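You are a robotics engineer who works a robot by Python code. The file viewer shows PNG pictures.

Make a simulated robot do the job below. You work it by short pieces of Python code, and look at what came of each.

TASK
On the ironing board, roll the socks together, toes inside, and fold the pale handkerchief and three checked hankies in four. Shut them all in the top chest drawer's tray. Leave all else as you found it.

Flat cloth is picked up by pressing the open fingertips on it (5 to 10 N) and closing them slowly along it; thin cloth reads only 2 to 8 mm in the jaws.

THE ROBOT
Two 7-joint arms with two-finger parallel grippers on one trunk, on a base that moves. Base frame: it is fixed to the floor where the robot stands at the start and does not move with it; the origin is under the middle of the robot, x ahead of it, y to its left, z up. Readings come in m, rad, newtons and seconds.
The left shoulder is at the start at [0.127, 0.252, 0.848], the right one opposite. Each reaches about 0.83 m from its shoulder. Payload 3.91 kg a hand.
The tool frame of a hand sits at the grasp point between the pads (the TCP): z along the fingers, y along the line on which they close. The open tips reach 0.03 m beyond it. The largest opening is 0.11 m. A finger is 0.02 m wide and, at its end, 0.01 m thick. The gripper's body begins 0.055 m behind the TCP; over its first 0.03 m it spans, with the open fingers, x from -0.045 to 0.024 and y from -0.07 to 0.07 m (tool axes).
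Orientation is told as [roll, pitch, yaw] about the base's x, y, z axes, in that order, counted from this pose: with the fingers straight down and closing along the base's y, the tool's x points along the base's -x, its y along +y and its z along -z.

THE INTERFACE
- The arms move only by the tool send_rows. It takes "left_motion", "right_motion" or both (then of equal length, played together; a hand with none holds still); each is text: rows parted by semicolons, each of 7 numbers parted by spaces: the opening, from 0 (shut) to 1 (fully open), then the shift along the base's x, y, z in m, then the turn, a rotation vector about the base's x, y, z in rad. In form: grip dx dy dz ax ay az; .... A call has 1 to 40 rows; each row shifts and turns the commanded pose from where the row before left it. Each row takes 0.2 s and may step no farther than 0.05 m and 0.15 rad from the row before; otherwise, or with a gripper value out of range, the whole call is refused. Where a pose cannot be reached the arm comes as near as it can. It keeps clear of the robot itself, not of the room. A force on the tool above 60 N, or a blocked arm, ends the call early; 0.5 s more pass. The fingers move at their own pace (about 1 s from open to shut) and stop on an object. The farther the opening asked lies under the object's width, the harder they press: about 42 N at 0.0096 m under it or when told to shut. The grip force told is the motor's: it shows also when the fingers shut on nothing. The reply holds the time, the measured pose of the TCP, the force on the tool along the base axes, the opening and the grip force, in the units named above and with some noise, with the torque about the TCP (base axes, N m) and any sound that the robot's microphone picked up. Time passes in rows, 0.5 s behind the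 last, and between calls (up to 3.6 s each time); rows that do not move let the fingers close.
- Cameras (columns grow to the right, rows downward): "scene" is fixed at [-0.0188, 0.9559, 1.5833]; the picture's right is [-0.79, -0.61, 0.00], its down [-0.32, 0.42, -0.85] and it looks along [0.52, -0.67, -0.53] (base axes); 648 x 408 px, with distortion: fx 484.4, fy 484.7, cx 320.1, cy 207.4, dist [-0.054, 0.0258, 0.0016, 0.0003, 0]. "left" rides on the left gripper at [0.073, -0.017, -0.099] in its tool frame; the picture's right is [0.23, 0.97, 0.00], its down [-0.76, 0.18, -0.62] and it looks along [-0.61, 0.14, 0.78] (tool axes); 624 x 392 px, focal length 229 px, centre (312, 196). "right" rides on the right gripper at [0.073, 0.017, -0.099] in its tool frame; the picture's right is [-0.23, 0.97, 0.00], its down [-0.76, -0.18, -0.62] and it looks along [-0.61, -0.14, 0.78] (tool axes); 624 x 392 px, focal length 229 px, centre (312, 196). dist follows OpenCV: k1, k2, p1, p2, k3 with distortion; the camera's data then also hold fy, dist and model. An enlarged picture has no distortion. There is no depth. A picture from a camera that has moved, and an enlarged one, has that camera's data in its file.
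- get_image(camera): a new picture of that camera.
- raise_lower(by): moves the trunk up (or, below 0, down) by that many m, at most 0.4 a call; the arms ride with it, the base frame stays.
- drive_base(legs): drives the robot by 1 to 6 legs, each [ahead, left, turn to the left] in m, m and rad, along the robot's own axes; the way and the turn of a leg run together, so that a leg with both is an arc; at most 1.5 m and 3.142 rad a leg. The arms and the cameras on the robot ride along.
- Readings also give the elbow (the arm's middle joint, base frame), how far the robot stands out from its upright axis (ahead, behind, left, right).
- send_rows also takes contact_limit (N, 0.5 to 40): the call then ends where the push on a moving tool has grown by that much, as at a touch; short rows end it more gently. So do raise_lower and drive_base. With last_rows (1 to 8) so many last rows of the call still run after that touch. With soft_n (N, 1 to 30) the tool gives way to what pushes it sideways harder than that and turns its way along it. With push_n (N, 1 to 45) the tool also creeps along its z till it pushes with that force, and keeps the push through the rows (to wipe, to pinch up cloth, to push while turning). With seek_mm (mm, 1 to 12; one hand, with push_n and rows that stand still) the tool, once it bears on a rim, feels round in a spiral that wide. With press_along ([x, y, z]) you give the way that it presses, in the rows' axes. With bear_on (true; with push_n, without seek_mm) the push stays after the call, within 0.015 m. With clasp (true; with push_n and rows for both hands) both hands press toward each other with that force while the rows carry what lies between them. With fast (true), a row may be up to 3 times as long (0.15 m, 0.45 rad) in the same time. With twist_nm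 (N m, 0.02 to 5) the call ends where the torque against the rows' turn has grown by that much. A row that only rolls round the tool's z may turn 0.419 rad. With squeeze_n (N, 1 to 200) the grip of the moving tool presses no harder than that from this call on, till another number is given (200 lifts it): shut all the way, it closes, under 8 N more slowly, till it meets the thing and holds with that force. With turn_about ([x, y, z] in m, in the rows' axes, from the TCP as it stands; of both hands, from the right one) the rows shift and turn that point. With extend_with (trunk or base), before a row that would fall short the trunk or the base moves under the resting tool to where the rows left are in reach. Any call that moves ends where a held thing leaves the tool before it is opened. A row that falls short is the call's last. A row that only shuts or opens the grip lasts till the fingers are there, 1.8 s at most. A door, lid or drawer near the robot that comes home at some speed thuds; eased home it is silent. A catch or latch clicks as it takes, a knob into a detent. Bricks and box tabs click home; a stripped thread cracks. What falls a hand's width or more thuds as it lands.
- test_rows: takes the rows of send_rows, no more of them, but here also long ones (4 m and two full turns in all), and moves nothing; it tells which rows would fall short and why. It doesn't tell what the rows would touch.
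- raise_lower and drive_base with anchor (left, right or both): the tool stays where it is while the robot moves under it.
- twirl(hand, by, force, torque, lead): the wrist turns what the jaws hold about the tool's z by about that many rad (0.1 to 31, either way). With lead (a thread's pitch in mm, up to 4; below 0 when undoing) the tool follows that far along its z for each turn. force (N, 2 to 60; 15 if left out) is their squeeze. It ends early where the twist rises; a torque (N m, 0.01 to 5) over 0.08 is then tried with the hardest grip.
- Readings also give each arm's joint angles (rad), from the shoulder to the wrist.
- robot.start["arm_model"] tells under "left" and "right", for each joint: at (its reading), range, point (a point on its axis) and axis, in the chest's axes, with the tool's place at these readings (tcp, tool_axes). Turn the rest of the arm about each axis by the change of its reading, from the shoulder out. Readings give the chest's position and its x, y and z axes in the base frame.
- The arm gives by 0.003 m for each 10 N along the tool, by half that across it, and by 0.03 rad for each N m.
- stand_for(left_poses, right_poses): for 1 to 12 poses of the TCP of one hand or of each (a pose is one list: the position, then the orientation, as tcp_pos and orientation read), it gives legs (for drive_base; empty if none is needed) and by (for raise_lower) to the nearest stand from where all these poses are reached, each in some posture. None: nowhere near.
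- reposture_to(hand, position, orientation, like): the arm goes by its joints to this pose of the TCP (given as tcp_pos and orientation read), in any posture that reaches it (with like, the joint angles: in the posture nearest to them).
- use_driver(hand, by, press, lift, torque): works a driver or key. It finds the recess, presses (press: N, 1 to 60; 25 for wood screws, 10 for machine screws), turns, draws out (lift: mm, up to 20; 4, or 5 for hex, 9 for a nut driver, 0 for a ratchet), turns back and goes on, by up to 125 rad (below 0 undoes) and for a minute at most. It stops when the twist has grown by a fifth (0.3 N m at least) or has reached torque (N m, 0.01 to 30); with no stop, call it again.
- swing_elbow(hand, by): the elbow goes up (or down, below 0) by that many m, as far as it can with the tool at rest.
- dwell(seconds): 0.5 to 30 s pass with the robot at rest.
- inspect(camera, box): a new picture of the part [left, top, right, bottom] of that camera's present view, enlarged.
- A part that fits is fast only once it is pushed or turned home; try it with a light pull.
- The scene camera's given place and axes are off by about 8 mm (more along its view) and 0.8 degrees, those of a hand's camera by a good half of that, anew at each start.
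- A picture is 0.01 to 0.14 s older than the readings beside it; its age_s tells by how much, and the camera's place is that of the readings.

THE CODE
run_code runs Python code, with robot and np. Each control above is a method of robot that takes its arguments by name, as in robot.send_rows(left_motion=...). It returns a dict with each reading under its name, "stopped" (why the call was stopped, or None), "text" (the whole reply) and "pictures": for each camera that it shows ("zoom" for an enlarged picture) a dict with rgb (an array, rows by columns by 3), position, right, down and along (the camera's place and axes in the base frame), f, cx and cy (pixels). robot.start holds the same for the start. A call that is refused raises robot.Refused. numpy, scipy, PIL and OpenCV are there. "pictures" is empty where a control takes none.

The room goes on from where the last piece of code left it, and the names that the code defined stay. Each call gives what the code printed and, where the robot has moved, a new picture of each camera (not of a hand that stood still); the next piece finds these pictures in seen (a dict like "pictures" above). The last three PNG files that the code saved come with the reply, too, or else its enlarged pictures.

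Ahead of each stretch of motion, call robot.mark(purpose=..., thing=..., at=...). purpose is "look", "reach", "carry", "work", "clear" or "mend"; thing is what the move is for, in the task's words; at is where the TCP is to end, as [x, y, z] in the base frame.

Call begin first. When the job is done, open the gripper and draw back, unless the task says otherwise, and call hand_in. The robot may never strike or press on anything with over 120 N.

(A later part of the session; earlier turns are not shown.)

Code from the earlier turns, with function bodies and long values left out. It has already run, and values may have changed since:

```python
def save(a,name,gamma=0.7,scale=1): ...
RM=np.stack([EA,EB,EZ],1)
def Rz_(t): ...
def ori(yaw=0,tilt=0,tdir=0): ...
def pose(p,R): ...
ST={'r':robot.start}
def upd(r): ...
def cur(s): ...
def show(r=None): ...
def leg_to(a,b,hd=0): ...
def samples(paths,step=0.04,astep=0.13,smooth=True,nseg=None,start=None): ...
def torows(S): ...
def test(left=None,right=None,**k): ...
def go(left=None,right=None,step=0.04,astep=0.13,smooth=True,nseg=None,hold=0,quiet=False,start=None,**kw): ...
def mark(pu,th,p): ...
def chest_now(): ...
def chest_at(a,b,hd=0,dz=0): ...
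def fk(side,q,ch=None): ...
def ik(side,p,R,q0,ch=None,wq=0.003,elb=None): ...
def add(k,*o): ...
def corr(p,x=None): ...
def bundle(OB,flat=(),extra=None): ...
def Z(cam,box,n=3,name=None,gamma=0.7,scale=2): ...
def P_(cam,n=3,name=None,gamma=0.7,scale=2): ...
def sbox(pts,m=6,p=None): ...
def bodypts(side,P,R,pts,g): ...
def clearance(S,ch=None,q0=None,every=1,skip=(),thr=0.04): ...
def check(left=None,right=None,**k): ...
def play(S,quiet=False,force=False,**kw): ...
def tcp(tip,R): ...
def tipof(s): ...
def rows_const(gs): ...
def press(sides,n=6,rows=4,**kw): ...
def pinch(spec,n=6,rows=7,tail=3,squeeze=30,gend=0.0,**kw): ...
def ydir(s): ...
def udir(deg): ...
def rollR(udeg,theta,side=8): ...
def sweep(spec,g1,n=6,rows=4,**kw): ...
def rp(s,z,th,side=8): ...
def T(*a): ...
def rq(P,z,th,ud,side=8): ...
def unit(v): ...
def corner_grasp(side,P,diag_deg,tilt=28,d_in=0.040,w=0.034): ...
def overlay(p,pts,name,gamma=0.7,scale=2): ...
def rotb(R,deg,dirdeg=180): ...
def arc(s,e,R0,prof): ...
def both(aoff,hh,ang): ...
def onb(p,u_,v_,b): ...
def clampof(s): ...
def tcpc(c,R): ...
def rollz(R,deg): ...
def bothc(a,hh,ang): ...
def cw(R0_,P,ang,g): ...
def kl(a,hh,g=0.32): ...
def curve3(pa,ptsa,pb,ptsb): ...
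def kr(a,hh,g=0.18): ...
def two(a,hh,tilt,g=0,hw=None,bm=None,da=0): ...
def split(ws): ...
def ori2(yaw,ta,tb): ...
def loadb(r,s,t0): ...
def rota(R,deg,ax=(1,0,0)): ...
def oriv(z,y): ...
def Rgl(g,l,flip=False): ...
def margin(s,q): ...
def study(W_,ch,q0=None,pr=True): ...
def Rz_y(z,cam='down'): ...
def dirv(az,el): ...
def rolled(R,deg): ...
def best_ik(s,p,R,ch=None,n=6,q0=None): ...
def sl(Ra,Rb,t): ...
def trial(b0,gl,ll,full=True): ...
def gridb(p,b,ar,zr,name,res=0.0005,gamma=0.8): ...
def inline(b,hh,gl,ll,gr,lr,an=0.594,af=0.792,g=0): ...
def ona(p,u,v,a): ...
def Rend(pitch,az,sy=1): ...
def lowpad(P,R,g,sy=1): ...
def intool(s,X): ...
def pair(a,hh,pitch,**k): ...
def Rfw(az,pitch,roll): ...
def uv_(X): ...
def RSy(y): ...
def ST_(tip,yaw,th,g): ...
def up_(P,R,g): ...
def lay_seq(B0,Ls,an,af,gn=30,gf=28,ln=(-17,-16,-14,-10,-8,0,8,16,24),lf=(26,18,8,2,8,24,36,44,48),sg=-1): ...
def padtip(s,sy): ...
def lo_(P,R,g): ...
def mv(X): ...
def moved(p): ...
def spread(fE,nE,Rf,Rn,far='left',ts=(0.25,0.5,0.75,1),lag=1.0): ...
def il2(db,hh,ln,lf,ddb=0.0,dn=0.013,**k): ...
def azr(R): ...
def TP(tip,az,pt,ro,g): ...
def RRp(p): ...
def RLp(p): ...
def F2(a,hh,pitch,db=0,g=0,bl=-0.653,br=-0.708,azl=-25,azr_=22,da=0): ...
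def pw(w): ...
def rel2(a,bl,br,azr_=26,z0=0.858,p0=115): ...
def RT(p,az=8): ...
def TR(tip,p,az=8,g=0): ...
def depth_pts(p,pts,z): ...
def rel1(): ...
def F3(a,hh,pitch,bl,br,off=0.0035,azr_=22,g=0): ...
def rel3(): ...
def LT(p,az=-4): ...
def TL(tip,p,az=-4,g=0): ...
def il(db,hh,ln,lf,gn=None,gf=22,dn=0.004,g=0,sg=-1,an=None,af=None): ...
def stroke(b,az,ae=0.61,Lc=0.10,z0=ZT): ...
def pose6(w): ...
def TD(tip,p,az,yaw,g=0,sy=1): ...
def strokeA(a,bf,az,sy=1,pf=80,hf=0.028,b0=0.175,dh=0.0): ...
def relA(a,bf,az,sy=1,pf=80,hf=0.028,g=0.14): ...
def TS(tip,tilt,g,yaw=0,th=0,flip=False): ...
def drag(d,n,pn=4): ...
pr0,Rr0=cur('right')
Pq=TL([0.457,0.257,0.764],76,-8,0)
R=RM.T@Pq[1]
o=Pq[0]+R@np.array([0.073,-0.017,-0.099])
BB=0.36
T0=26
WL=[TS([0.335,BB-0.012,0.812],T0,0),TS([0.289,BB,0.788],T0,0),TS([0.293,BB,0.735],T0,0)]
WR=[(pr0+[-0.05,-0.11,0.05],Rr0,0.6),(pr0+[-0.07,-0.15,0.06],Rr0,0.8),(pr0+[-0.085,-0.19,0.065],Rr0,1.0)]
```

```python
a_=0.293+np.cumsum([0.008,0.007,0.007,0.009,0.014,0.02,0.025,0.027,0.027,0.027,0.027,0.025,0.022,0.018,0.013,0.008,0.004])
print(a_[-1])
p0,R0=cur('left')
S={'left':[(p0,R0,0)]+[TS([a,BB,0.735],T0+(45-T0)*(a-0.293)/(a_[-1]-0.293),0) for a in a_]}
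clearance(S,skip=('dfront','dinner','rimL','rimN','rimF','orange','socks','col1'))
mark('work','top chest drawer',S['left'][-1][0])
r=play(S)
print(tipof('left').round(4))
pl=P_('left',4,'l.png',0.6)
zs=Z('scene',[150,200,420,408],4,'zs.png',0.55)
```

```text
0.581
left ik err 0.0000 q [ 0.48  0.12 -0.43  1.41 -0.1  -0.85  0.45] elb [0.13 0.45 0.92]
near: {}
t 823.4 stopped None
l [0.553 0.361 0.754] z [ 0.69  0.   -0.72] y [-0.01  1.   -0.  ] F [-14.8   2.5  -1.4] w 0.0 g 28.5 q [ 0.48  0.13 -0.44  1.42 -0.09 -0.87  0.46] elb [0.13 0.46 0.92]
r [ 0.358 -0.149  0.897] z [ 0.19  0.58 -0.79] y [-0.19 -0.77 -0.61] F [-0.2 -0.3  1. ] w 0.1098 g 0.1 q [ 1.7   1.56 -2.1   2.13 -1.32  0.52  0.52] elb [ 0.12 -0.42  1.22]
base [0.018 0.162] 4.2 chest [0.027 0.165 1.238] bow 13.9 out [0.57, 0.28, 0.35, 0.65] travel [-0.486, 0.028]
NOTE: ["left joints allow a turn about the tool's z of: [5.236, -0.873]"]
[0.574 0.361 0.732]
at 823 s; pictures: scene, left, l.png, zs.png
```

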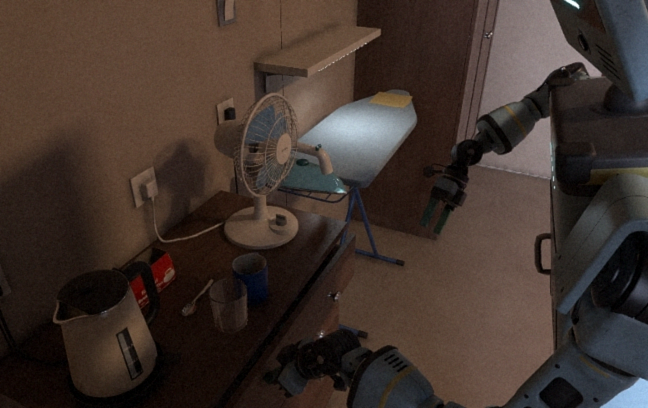

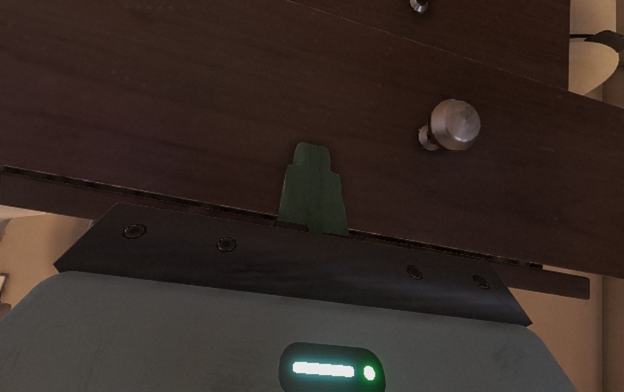

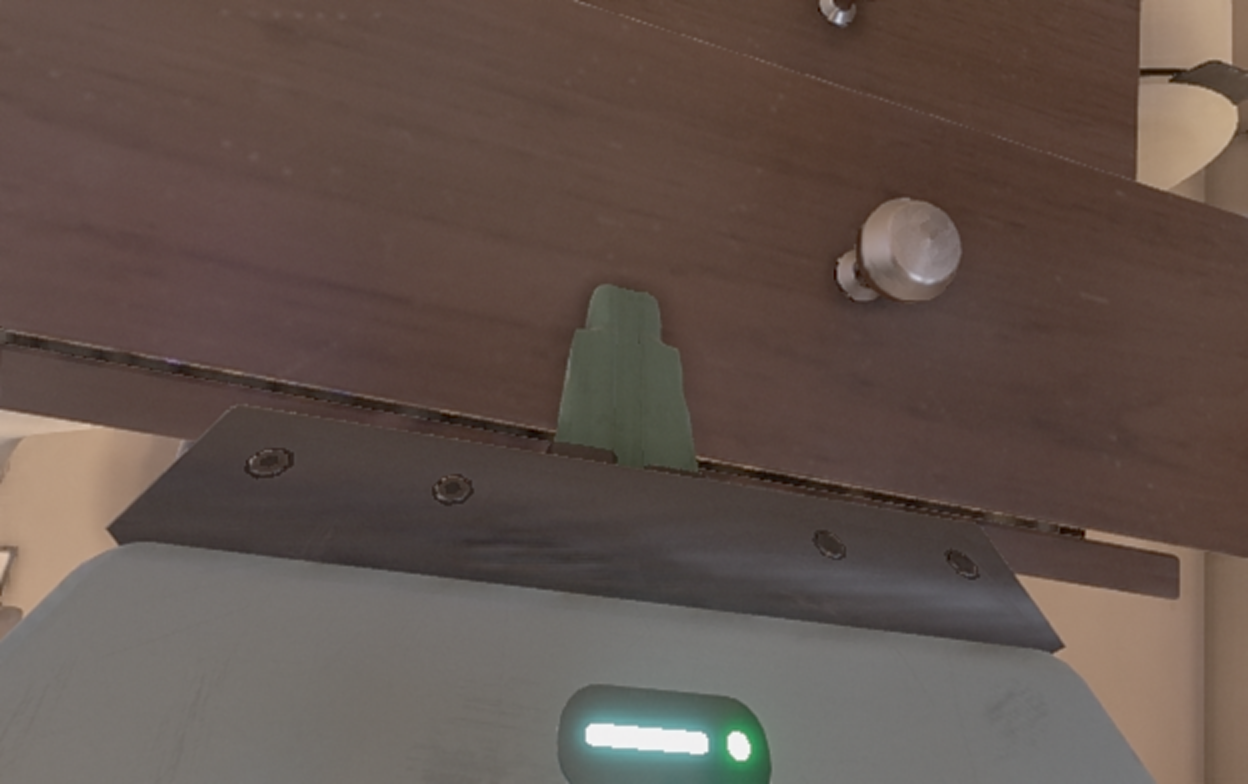

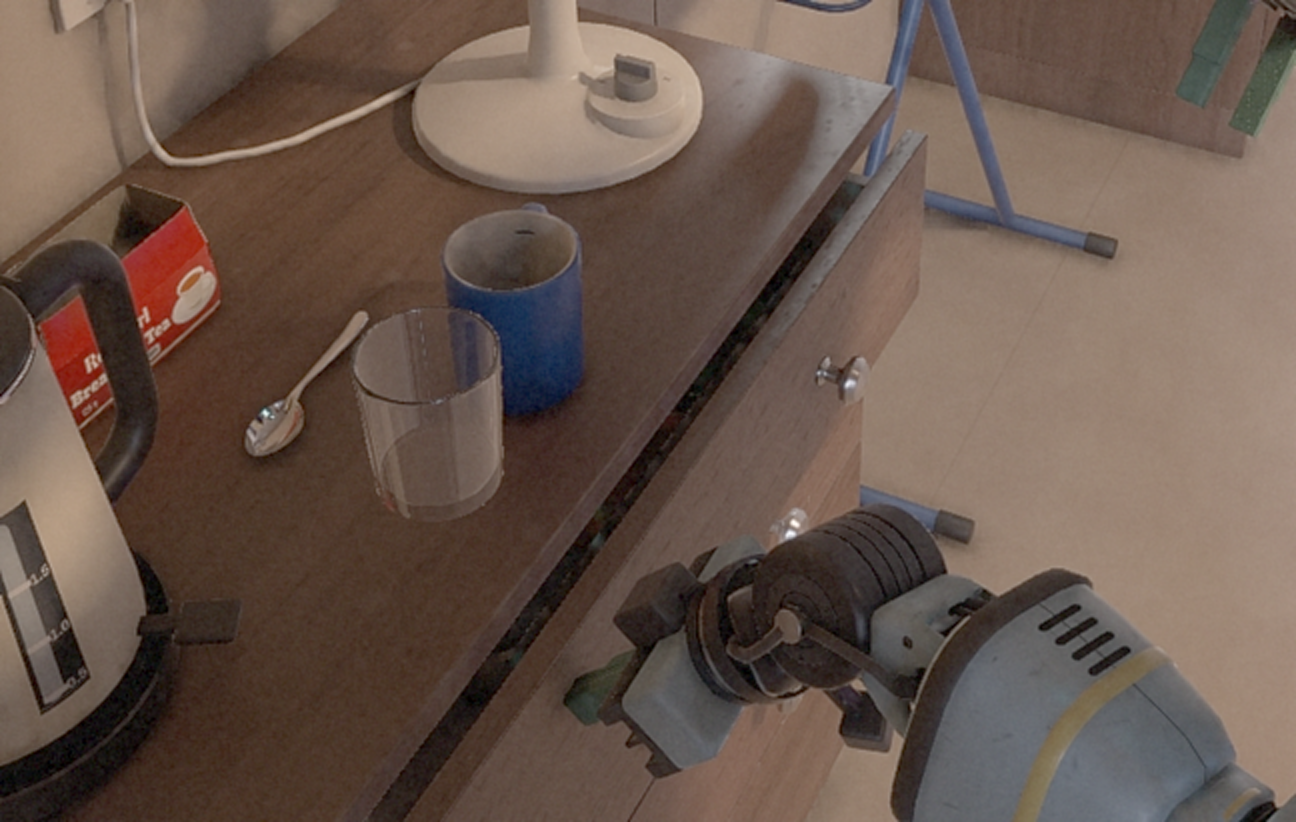

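```python
steps=[0.005]*5+[0.003]*14
rows=';'.join('0 %.5f %.5f 0 0 0 0'%tuple((RM@np.array([s,0,0]))[:2]) for s in steps)
print(robot.test_rows(left_motion=rows)['text'])
mark('work','top chest drawer',cur('left')[0]+[0.043,0,0])
r=upd(robot.send_rows(left_motion=rows,contact_limit=10));show(r);print(tipof('left').round(4))
pl=P_('left',4,'l.png',0.6)
pr=P_('right',4,'r.png',0.6)
zs=Z('scene',[150,200,420,408],4,'zs.png',0.55)
```

```text
every row is in reach
t 826.7 stopped stopped in row 14 (left hand): the force on the tool changed by as much as was asked; the commanded pose now lies on the row's line, as far along as the tool got
l [0.597 0.361 0.753] z [ 0.69  0.   -0.72] y [-0.  1.  0.] F [-5.4  1.6  2.6] w 0.0 g 29.8 q [ 0.6   0.09 -0.44  1.23 -0.07 -0.81  0.43] elb [0.17 0.44 0.93]
r [ 0.358 -0.15   0.896] z [ 0.19  0.58 -0.79] y [-0.19 -0.77 -0.61] F [-0.3  0.1  1.4] w 0.1098 g 0.0 q [ 1.69  1.56 -2.11  2.13 -1.31  0.52  0.52] elb [ 0.12 -0.41  1.21]
base [0.018 0.162] 4.1 chest [0.027 0.165 1.238] bow 13.8 out [0.62, 0.28, 0.34, 0.65] travel [-0.486, 0.028]
NOTE: ["left joints allow a turn about the tool's z of: [5.236, -1.047]", 'heard: click', "stopped in row 14 (left hand): the force on the tool changed by as much as was asked; the commanded pose now lies on the row's line, as far along as the tool got"]
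[0.618 0.361 0.732]
at 827 s; pictures: scene, left, l.png, r.png, zs.png
```

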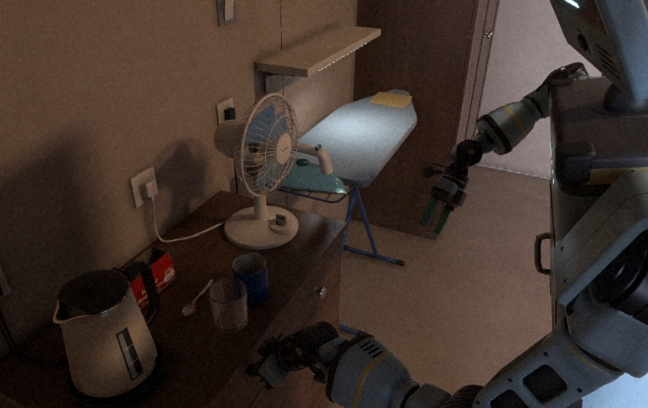

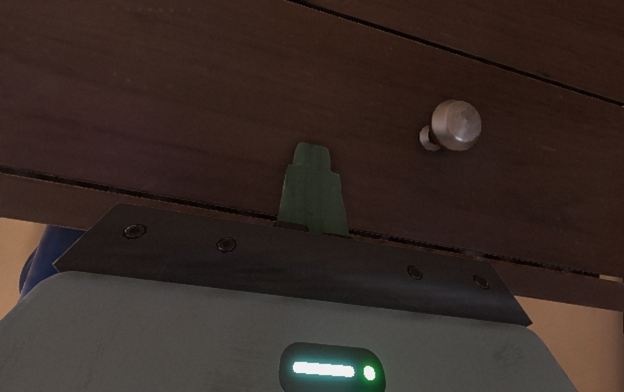

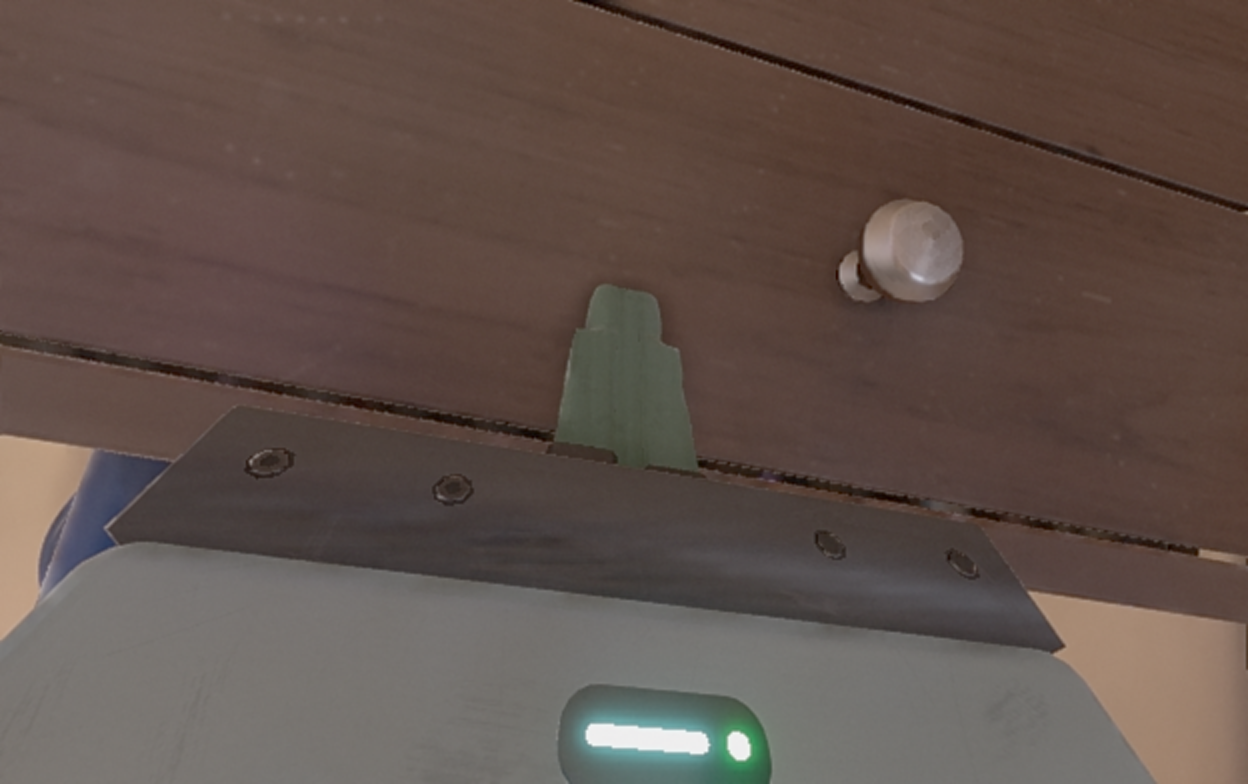

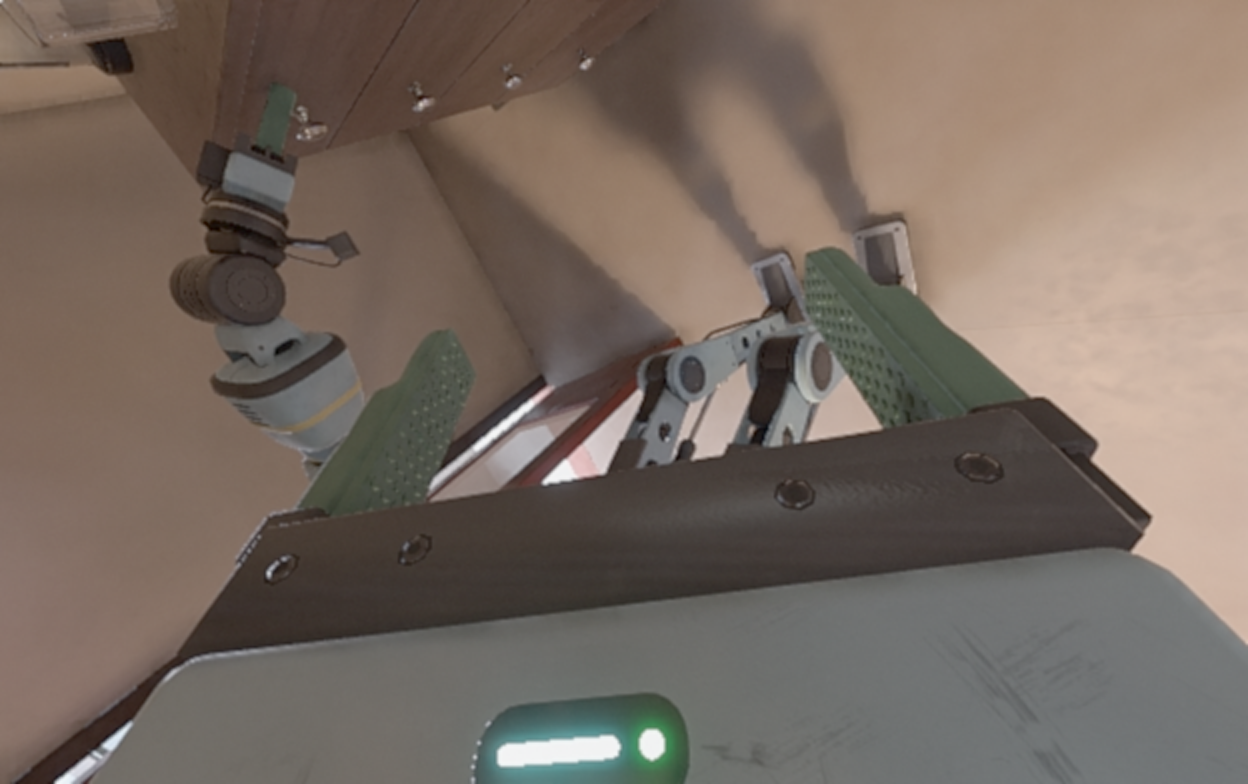

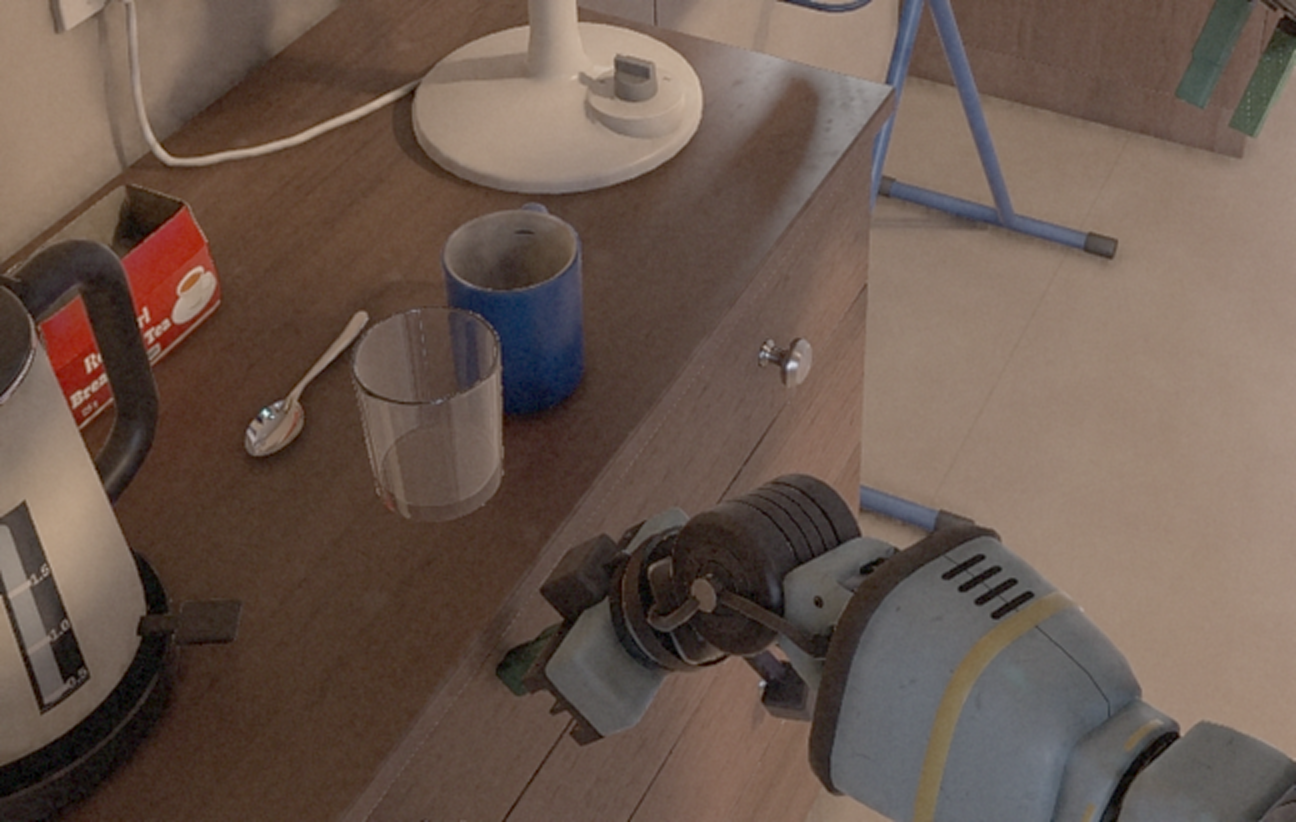

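```python
WL=[TS([0.575,BB,0.742],45,0.15),TS([0.43,BB+0.02,0.83],45,1.0)]
if check(WL,None,step=[0.025,0.035]):
    mark('clear','top chest drawer',WL[-1][0])
    go(WL,None,step=[0.025,0.035])
ps=P_('scene',5,'s.png',0.6)
s0=robot.start['pictures']['scene']['rgb'];save(s0,'s0.png',0.6,2)
import cv2
d=np.abs(cv2.GaussianBlur(ps['rgb'].astype(np.float32),(0,0),1.2)-cv2.GaussianBlur(s0.astype(np.float32),(0,0),1.2)).max(2)
save(np.dstack([np.clip(d*6,0,255).astype(np.uint8)]*3),'d.png',1.0,2)
```

```text
TEST 7 rows: every row is in reach
left ik err 0.0000 q [ 0.09  0.3  -0.39  2.18 -0.11 -1.19  0.45] elb [0.   0.5  0.91]
right ik err 0.0000 q [ 1.69  1.56 -2.11  2.13 -1.31  0.52  0.52] elb [ 0.11 -0.42  1.21]
hands (0.397, 'body', 'fing', 6)
near: {('left', 'chest'): (0.01, 'fing', 0), ('left', 'rimL'): (0.035, 'fing', 0), ('left', 'dfront'): (0.025, 'cam', 4), ('left', 'dinner'): (0.038, 'cam', 4)}
t 828.7 stopped None
l [0.41 0.38 0.85] z [ 0.7   0.   -0.71] y [-0.  1. -0.] F [-0.2  1.   0.1] w 0.1094 g 0.1 q [ 0.09  0.3  -0.39  2.17 -0.1  -1.2   0.45] elb [0.   0.5  0.91]
r [ 0.359 -0.15   0.896] z [ 0.19  0.58 -0.79] y [-0.19 -0.77 -0.61] F [-0.2 -0.1  1.3] w 0.1098 g 0.0 q [ 1.7   1.56 -2.1   2.13 -1.32  0.52  0.52] elb [ 0.12 -0.42  1.21]
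base [0.018 0.162] 4.2 chest [0.028 0.165 1.238] bow 14.0 out [0.44, 0.28, 0.41, 0.65] travel [-0.486, 0.028]
NOTE: ["left joints allow a turn about the tool's z of: [5.236, -0.873]"]
at 829 s; pictures: scene, left, s.png, s0.png, d.png
```

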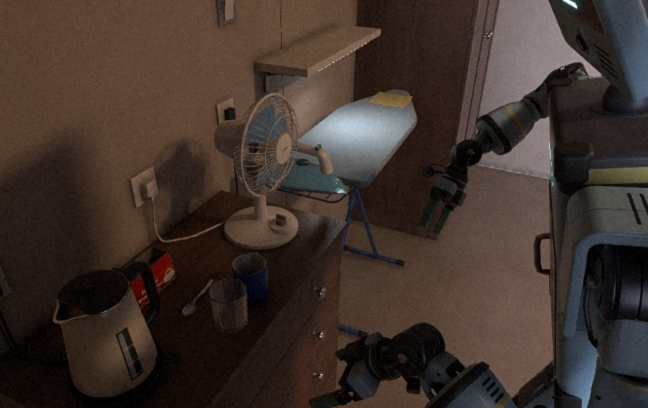

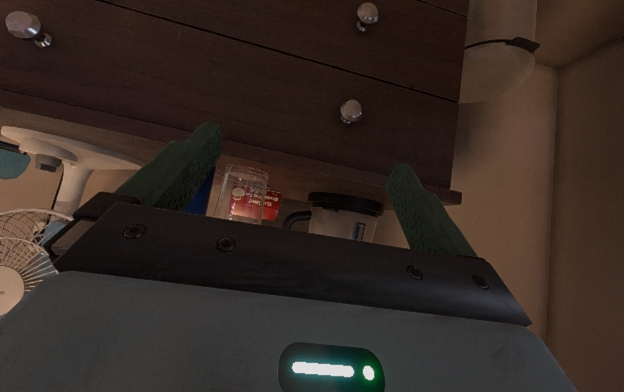

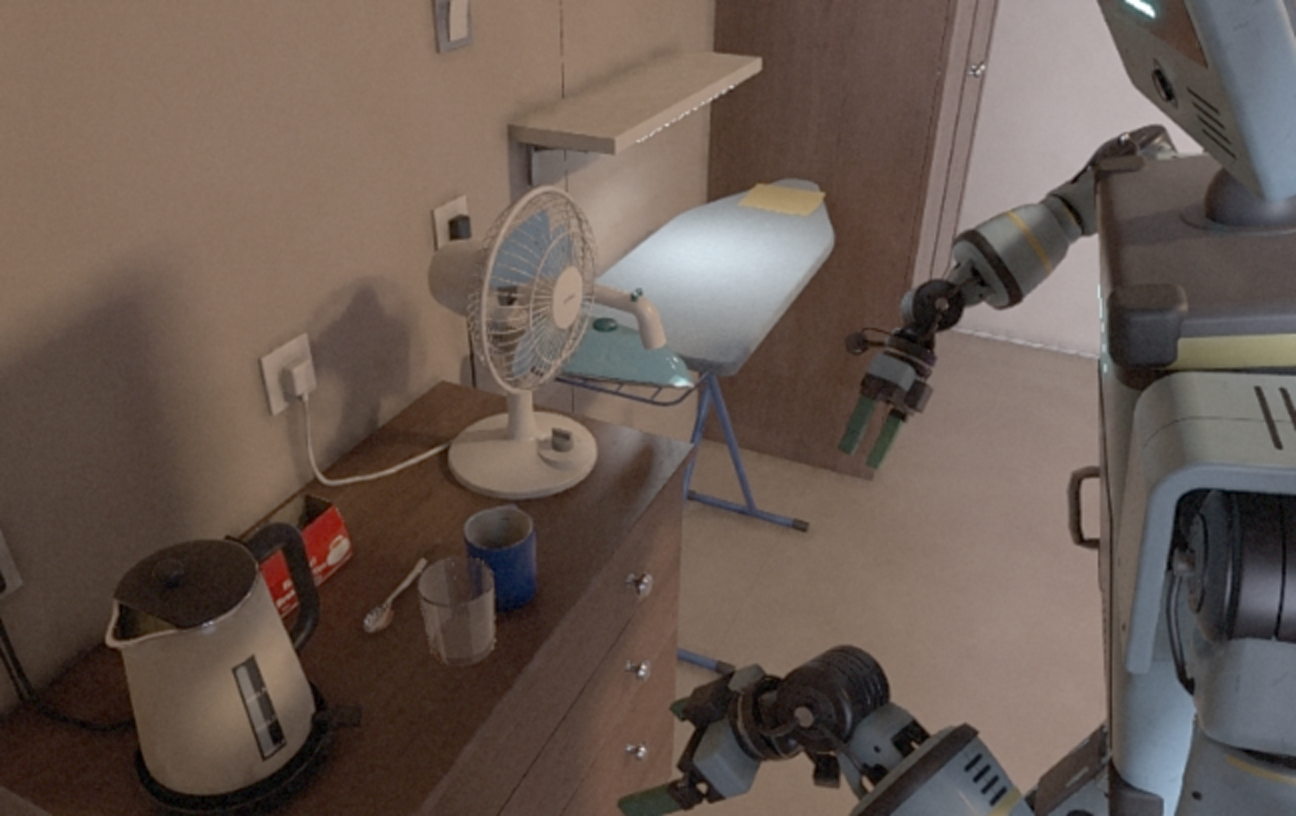

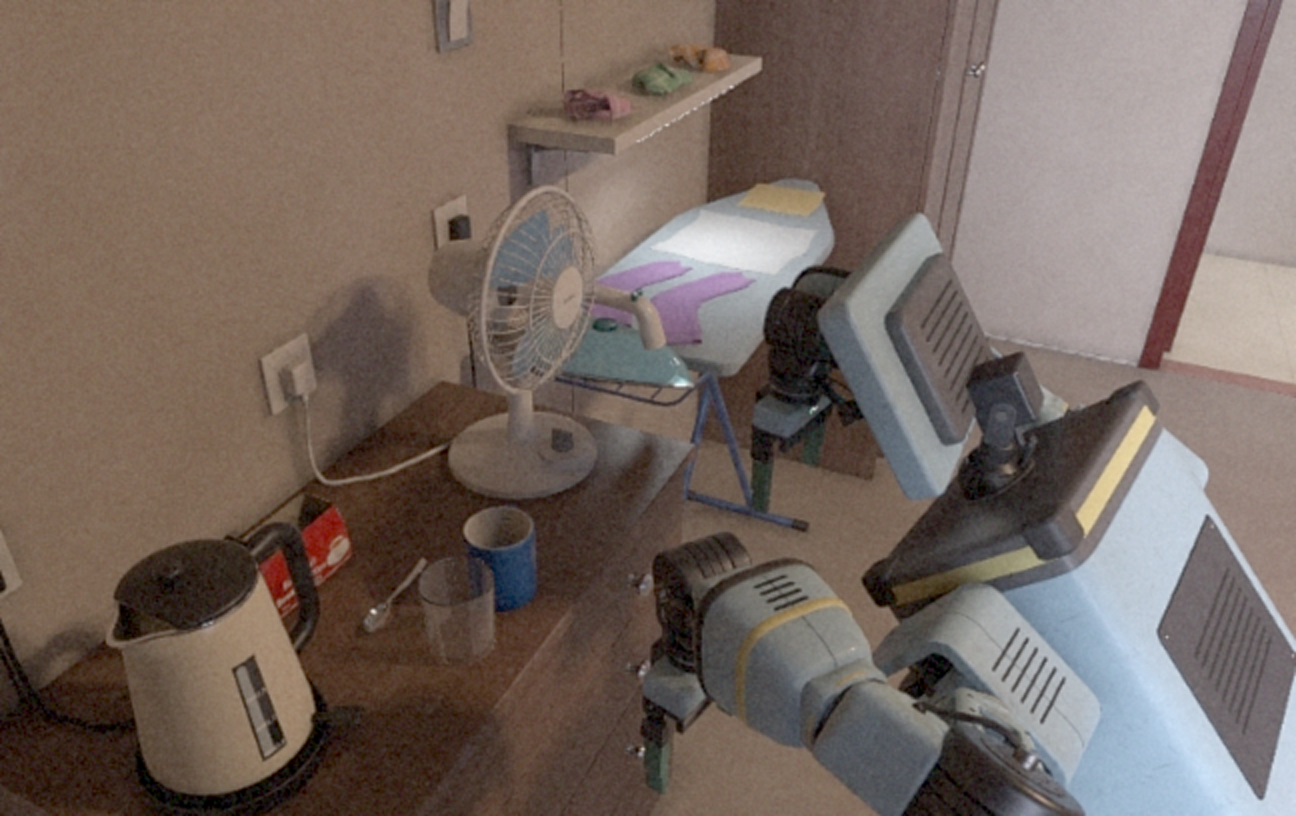

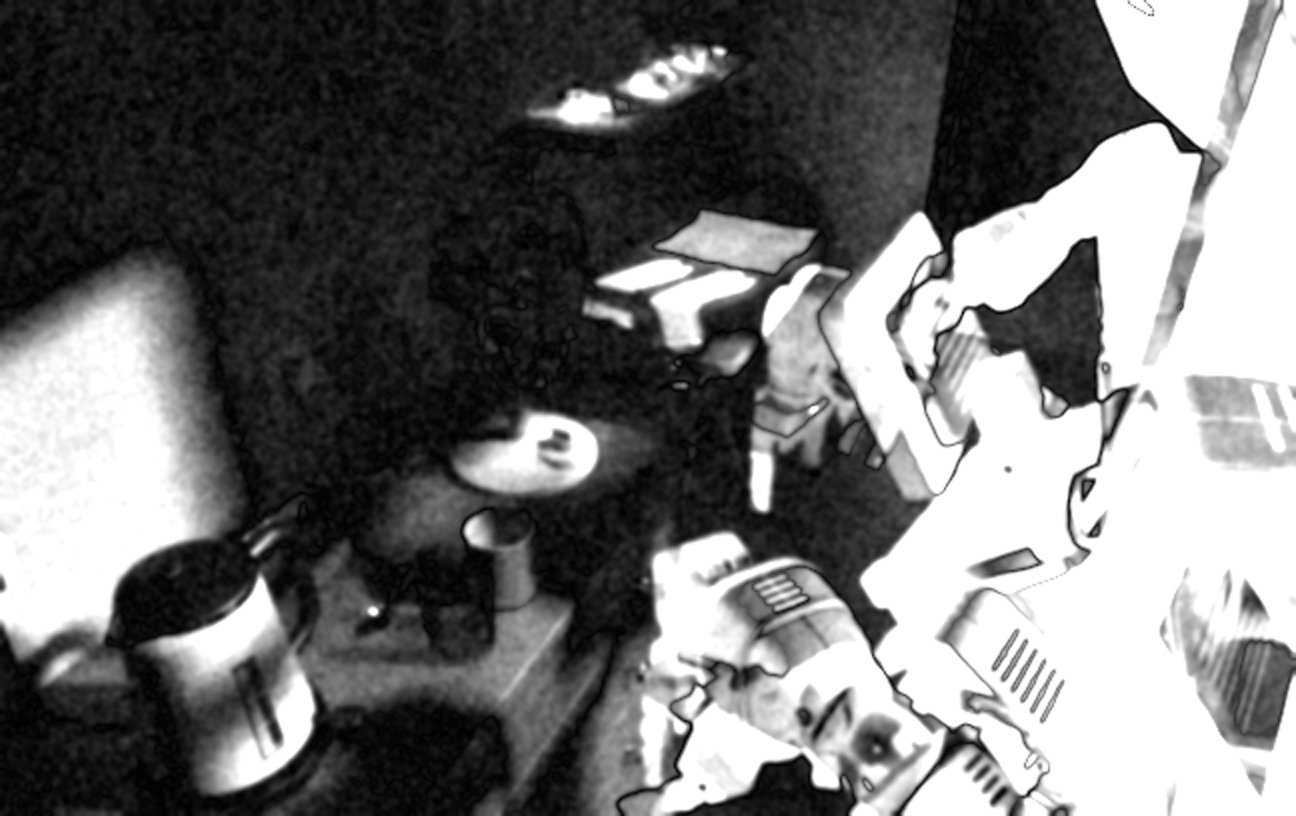

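Request:
hand_in()

```text
Handed in.
```

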